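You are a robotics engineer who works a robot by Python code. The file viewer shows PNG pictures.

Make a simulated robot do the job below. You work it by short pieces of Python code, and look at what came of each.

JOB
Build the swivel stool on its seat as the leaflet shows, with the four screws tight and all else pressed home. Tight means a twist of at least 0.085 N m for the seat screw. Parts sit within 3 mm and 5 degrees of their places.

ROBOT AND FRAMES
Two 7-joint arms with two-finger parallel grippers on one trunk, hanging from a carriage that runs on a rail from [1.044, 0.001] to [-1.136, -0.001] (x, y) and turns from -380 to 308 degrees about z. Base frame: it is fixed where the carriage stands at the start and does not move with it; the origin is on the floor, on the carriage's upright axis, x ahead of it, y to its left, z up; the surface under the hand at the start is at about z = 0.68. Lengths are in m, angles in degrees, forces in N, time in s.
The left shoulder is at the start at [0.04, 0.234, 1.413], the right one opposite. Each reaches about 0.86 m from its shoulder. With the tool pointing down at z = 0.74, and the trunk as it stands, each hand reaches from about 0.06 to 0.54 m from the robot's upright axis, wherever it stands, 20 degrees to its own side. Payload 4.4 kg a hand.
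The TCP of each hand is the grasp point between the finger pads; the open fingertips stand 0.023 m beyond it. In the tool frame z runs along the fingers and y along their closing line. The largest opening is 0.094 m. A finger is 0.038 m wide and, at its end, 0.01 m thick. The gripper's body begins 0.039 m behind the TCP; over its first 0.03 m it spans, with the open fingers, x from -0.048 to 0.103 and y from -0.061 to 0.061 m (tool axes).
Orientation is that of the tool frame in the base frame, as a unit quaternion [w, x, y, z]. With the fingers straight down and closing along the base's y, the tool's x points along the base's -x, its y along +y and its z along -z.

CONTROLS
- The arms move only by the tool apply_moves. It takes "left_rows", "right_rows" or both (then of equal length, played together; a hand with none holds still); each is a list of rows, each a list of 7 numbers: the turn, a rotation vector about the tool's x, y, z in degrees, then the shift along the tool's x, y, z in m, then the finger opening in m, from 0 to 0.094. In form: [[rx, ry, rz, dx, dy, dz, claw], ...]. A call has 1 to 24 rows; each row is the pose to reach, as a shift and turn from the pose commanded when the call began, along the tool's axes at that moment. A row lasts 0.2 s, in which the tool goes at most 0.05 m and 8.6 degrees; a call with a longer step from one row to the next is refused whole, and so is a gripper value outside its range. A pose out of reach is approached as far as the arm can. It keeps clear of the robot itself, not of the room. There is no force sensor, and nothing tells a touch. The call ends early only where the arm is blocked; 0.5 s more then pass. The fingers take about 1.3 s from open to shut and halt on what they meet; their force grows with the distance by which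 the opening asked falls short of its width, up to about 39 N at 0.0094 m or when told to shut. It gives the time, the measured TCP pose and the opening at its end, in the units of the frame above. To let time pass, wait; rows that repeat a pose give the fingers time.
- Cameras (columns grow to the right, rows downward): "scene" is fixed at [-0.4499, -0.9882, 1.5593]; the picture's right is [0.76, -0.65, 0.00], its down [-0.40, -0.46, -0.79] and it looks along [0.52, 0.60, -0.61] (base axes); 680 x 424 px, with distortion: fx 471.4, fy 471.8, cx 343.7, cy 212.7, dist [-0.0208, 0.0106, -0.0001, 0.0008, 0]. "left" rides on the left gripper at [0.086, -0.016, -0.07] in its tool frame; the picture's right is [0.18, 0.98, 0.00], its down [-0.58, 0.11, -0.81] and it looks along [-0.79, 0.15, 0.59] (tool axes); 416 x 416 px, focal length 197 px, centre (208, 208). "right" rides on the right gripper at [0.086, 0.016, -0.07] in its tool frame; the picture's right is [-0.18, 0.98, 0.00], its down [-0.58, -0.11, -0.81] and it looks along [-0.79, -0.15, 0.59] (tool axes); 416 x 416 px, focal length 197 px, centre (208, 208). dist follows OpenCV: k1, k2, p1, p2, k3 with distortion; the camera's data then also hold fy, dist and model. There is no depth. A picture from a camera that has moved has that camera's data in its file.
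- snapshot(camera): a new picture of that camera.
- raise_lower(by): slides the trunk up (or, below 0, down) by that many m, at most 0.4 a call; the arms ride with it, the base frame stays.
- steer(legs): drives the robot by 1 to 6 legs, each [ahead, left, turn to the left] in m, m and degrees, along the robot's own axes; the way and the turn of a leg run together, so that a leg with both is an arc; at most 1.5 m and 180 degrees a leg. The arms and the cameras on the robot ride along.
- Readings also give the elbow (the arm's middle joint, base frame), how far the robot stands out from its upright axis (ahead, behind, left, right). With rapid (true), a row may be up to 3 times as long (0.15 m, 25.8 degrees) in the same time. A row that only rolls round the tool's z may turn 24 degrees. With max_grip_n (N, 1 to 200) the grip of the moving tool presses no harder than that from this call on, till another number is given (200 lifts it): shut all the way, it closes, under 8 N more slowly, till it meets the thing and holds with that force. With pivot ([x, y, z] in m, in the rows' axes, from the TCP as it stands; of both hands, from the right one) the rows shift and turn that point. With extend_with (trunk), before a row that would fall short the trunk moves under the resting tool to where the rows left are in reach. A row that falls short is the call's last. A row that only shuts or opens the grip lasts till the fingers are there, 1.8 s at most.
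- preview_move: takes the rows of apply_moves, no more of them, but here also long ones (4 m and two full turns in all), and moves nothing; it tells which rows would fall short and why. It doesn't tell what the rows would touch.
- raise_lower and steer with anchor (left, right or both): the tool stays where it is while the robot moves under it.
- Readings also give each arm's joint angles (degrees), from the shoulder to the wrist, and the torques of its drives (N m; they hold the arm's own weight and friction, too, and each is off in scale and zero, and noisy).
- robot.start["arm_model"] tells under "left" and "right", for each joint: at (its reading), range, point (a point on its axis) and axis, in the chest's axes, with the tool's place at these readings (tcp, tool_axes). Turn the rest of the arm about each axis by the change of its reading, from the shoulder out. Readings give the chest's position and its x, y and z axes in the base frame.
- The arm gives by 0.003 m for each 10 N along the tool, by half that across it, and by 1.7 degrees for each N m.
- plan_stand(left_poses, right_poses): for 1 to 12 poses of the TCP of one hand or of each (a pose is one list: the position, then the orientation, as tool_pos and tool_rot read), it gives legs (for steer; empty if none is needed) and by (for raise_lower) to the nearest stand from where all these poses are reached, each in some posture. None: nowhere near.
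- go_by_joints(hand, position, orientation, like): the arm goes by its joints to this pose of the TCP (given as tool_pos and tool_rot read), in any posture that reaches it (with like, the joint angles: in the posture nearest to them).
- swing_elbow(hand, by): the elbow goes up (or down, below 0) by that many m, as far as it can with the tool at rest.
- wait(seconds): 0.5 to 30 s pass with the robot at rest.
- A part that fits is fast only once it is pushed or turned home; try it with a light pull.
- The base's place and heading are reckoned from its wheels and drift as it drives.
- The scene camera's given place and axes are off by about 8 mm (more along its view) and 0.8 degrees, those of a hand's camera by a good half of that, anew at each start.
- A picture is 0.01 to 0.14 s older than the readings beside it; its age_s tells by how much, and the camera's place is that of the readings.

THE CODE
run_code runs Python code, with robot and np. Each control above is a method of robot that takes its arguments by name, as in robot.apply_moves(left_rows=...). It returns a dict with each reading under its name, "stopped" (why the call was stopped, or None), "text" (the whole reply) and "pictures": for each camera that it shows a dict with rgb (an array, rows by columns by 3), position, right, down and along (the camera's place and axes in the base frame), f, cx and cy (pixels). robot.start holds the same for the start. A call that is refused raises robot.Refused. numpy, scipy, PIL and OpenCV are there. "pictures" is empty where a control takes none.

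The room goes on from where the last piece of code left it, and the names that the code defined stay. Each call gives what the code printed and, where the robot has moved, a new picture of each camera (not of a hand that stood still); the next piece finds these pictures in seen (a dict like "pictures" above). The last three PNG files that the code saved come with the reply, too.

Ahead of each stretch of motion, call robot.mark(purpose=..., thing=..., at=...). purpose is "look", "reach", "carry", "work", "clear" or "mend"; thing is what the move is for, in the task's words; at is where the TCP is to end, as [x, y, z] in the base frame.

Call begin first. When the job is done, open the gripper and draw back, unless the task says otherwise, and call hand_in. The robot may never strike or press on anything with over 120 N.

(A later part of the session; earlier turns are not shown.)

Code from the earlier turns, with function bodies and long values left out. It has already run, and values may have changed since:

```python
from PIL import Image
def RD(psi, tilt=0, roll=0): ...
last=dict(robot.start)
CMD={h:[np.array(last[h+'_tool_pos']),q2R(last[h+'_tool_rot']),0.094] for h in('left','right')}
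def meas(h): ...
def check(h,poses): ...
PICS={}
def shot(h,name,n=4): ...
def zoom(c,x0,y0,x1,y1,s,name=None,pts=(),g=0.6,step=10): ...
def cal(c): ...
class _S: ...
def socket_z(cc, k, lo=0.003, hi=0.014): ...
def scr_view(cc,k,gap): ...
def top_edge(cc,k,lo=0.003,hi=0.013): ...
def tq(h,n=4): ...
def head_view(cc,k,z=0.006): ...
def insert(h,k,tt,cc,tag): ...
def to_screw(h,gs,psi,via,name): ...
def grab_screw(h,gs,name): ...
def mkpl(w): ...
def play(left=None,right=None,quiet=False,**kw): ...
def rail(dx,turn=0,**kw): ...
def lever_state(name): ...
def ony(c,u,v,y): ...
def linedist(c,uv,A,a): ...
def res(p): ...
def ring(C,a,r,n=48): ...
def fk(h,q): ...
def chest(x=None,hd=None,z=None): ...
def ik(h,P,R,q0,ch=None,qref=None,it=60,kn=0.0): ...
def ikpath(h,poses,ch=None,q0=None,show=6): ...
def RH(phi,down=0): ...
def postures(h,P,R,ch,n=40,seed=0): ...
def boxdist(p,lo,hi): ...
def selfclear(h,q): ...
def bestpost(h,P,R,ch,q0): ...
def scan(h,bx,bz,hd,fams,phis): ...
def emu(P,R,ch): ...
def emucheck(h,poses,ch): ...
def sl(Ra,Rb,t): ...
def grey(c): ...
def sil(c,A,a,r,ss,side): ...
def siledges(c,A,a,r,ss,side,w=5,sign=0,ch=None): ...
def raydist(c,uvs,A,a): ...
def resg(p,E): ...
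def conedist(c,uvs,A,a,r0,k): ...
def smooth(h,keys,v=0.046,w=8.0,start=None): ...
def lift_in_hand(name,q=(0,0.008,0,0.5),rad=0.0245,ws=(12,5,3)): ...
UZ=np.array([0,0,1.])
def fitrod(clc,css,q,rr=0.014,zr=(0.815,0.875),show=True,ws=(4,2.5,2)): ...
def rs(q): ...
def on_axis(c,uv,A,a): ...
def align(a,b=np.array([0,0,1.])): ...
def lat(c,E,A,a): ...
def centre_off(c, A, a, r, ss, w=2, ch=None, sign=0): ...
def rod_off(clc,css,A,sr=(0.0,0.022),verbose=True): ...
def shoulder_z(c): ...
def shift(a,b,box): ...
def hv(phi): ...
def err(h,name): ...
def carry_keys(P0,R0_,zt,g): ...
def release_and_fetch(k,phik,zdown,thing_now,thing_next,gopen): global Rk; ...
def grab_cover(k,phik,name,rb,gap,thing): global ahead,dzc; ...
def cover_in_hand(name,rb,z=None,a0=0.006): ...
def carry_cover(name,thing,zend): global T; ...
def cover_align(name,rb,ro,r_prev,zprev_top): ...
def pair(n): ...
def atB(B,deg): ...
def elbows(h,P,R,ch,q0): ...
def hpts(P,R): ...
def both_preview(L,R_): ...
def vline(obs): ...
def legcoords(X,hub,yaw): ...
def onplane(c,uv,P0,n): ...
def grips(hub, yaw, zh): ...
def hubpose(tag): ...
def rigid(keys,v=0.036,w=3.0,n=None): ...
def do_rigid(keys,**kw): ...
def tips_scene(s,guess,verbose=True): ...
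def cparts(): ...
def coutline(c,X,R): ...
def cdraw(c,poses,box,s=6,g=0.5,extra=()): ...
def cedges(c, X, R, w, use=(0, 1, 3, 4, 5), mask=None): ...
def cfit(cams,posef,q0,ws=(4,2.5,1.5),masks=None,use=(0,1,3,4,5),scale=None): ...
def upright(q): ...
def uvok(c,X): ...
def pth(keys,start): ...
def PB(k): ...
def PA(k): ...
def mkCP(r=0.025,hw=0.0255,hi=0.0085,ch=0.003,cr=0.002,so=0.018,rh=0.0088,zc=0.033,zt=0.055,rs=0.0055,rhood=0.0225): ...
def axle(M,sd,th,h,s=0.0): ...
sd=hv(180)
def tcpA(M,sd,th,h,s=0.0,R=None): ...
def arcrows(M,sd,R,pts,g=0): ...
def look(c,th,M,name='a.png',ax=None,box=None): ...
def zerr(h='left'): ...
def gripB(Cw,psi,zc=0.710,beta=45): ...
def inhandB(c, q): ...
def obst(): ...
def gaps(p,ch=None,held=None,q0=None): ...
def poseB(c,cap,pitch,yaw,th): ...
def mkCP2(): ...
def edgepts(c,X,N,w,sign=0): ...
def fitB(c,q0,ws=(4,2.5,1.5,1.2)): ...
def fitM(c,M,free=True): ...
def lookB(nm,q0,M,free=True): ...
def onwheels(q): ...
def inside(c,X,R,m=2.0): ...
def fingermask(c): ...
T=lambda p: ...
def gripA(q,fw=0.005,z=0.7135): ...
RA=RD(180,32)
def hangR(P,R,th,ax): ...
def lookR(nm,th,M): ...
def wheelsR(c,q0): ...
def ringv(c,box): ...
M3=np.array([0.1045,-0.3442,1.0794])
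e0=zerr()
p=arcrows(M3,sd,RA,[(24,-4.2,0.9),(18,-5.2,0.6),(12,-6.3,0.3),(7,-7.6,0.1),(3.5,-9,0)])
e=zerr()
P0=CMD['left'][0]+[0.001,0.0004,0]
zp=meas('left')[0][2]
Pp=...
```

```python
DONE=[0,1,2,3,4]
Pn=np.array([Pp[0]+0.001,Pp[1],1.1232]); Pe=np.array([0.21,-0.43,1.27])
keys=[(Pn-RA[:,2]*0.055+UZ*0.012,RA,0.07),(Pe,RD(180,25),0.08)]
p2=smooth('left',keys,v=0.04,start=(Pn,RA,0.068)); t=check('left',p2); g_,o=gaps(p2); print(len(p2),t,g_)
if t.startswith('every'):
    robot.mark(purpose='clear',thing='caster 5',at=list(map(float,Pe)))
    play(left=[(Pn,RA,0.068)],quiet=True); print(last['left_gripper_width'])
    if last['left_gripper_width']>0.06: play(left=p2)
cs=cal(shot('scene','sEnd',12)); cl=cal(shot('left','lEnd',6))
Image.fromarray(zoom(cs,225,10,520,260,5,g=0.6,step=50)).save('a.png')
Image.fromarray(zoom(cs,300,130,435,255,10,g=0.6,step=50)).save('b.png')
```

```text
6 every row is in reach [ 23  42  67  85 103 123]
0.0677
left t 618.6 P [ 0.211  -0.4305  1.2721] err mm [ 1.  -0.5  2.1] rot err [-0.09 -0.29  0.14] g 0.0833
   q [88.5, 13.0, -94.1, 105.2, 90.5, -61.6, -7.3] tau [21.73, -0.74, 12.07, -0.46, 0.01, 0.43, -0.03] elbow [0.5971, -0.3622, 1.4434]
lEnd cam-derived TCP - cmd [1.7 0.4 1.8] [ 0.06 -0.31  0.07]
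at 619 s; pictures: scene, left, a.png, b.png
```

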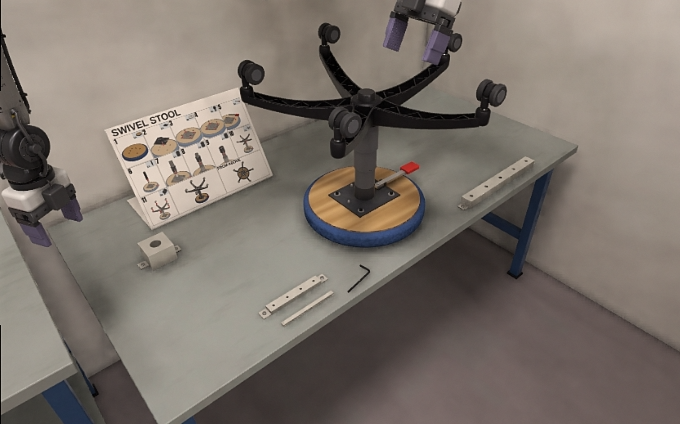

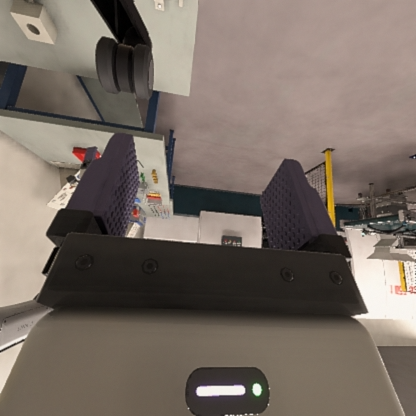

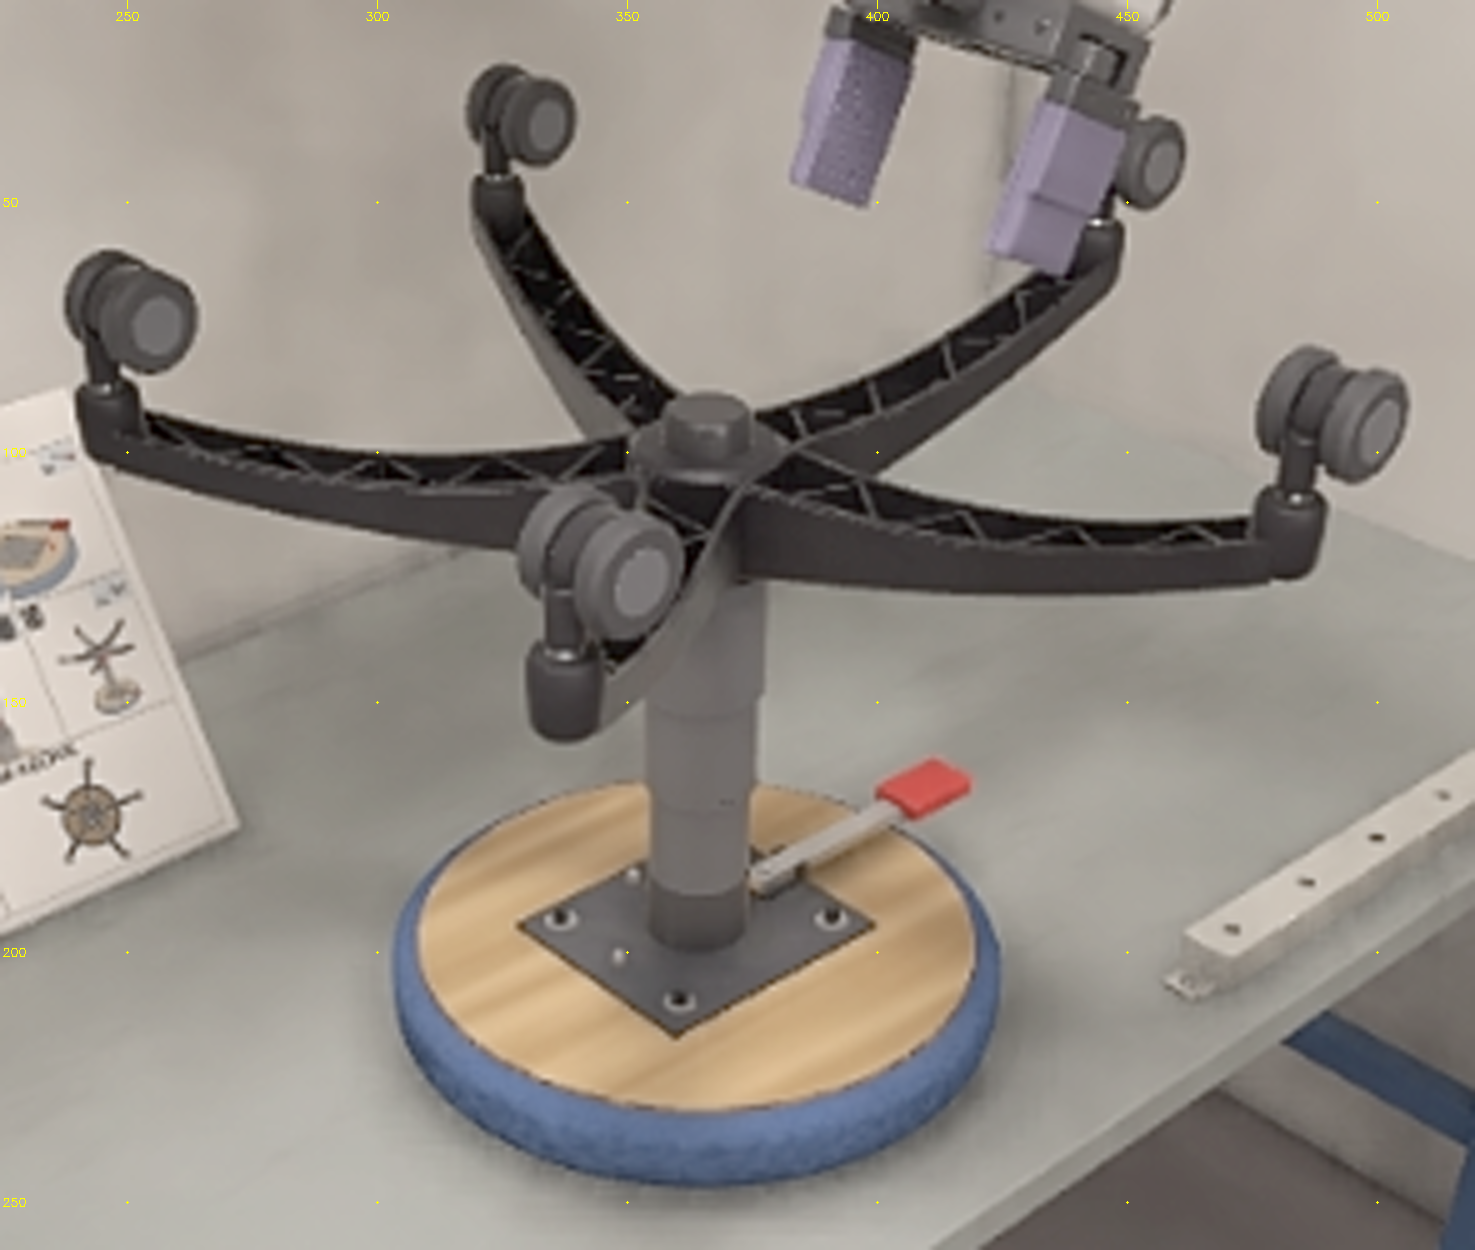

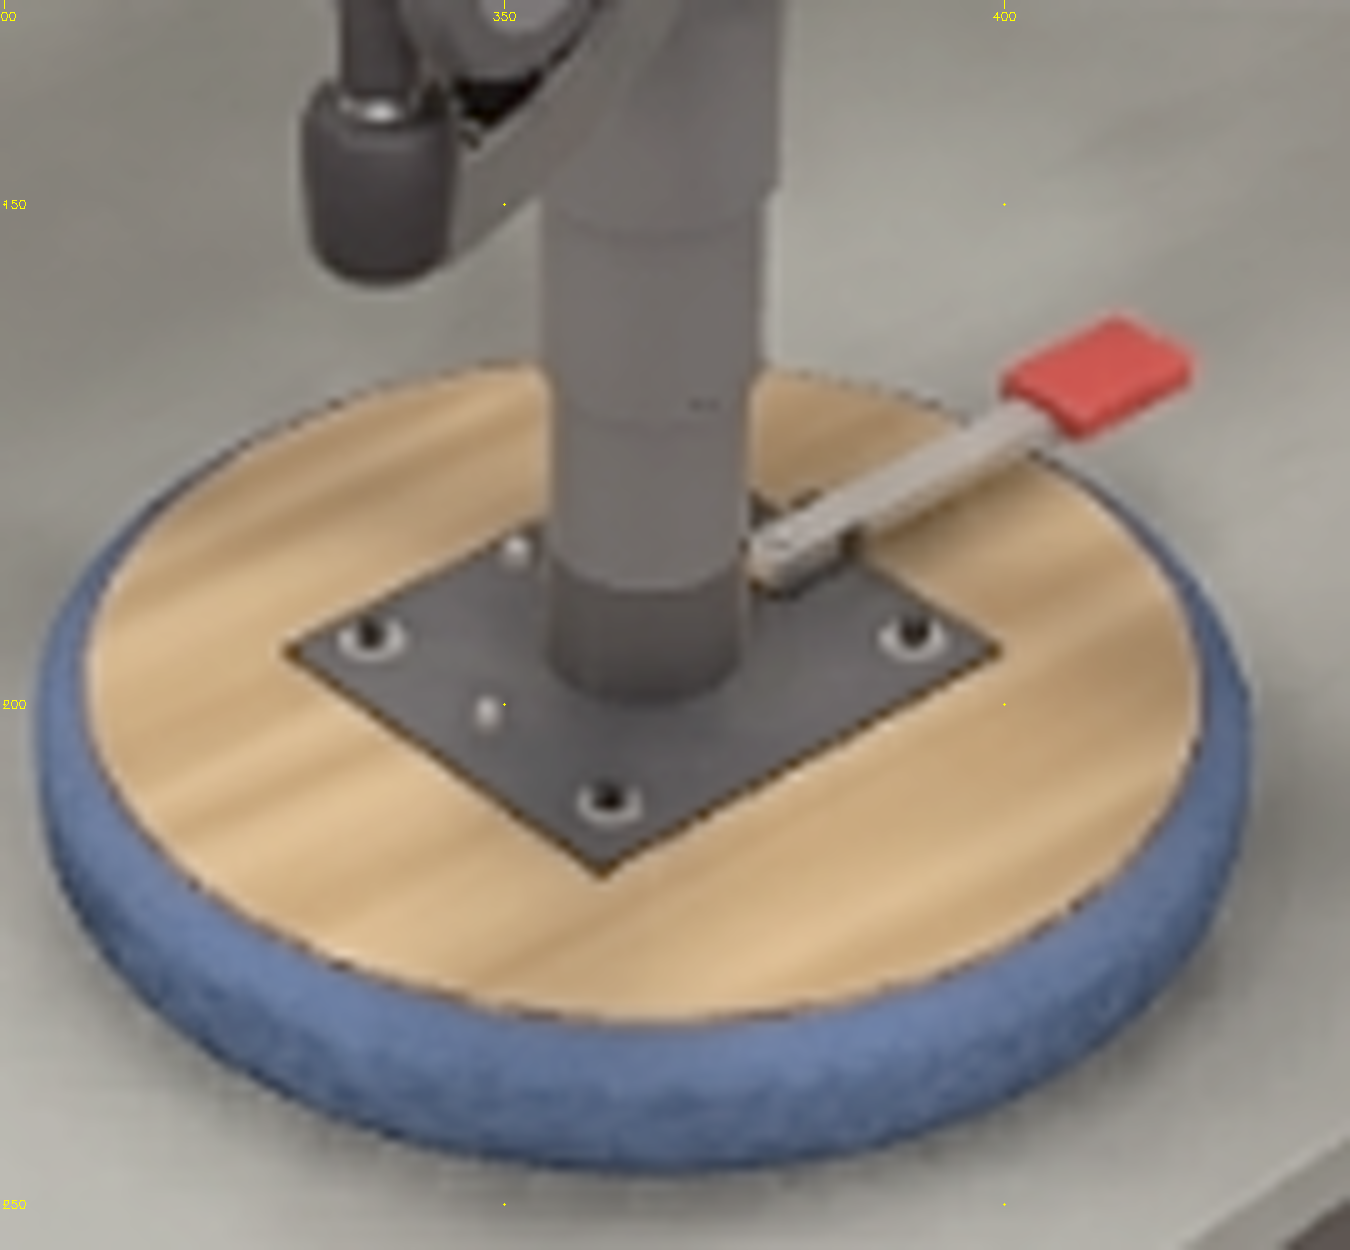

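```python
for n,b in dict(seat=(305,205,425,250),lever=(375,158,422,190),covers=(350,140,382,200),hub=(348,85,385,108),key=(343,260,375,295),leaflet=(150,150,270,225)).items():
    print(n,np.round(shift(PICS['sK1b'],PICS['sEnd'],b),2))
print('hub since the star was pressed',np.round(shift(PICS['S_b8'],PICS['sEnd'],(348,85,385,108)),2))
print('casters',np.round(shift(PICS['sK4e'],PICS['sEnd'],(235,57,268,100)),2),np.round(shift(PICS['sK4e'],PICS['sEnd'],(315,20,343,58)),2),np.round(shift(PICS['sK5d'],PICS['sEnd'],(472,76,510,128)),2))
print(last['left_gripper_width'],last['right_gripper_width'])
```

```text
seat [-0.1   0.11]
lever [0.02 0.09]
covers [-0.06 -0.02]
hub [-0.01  0.03]
key [ 0.01 -0.02]
leaflet [-0.11  0.04]
hub since the star was pressed [-0.15  0.08]
casters [ 0.03 -0.11] [0.28 0.03] [-0.02 -0.03]
0.0833 0.0659
at 619 s; pictures: none, as the robot has not moved
```

Request:
hand_in()

```text
Handed in.
```

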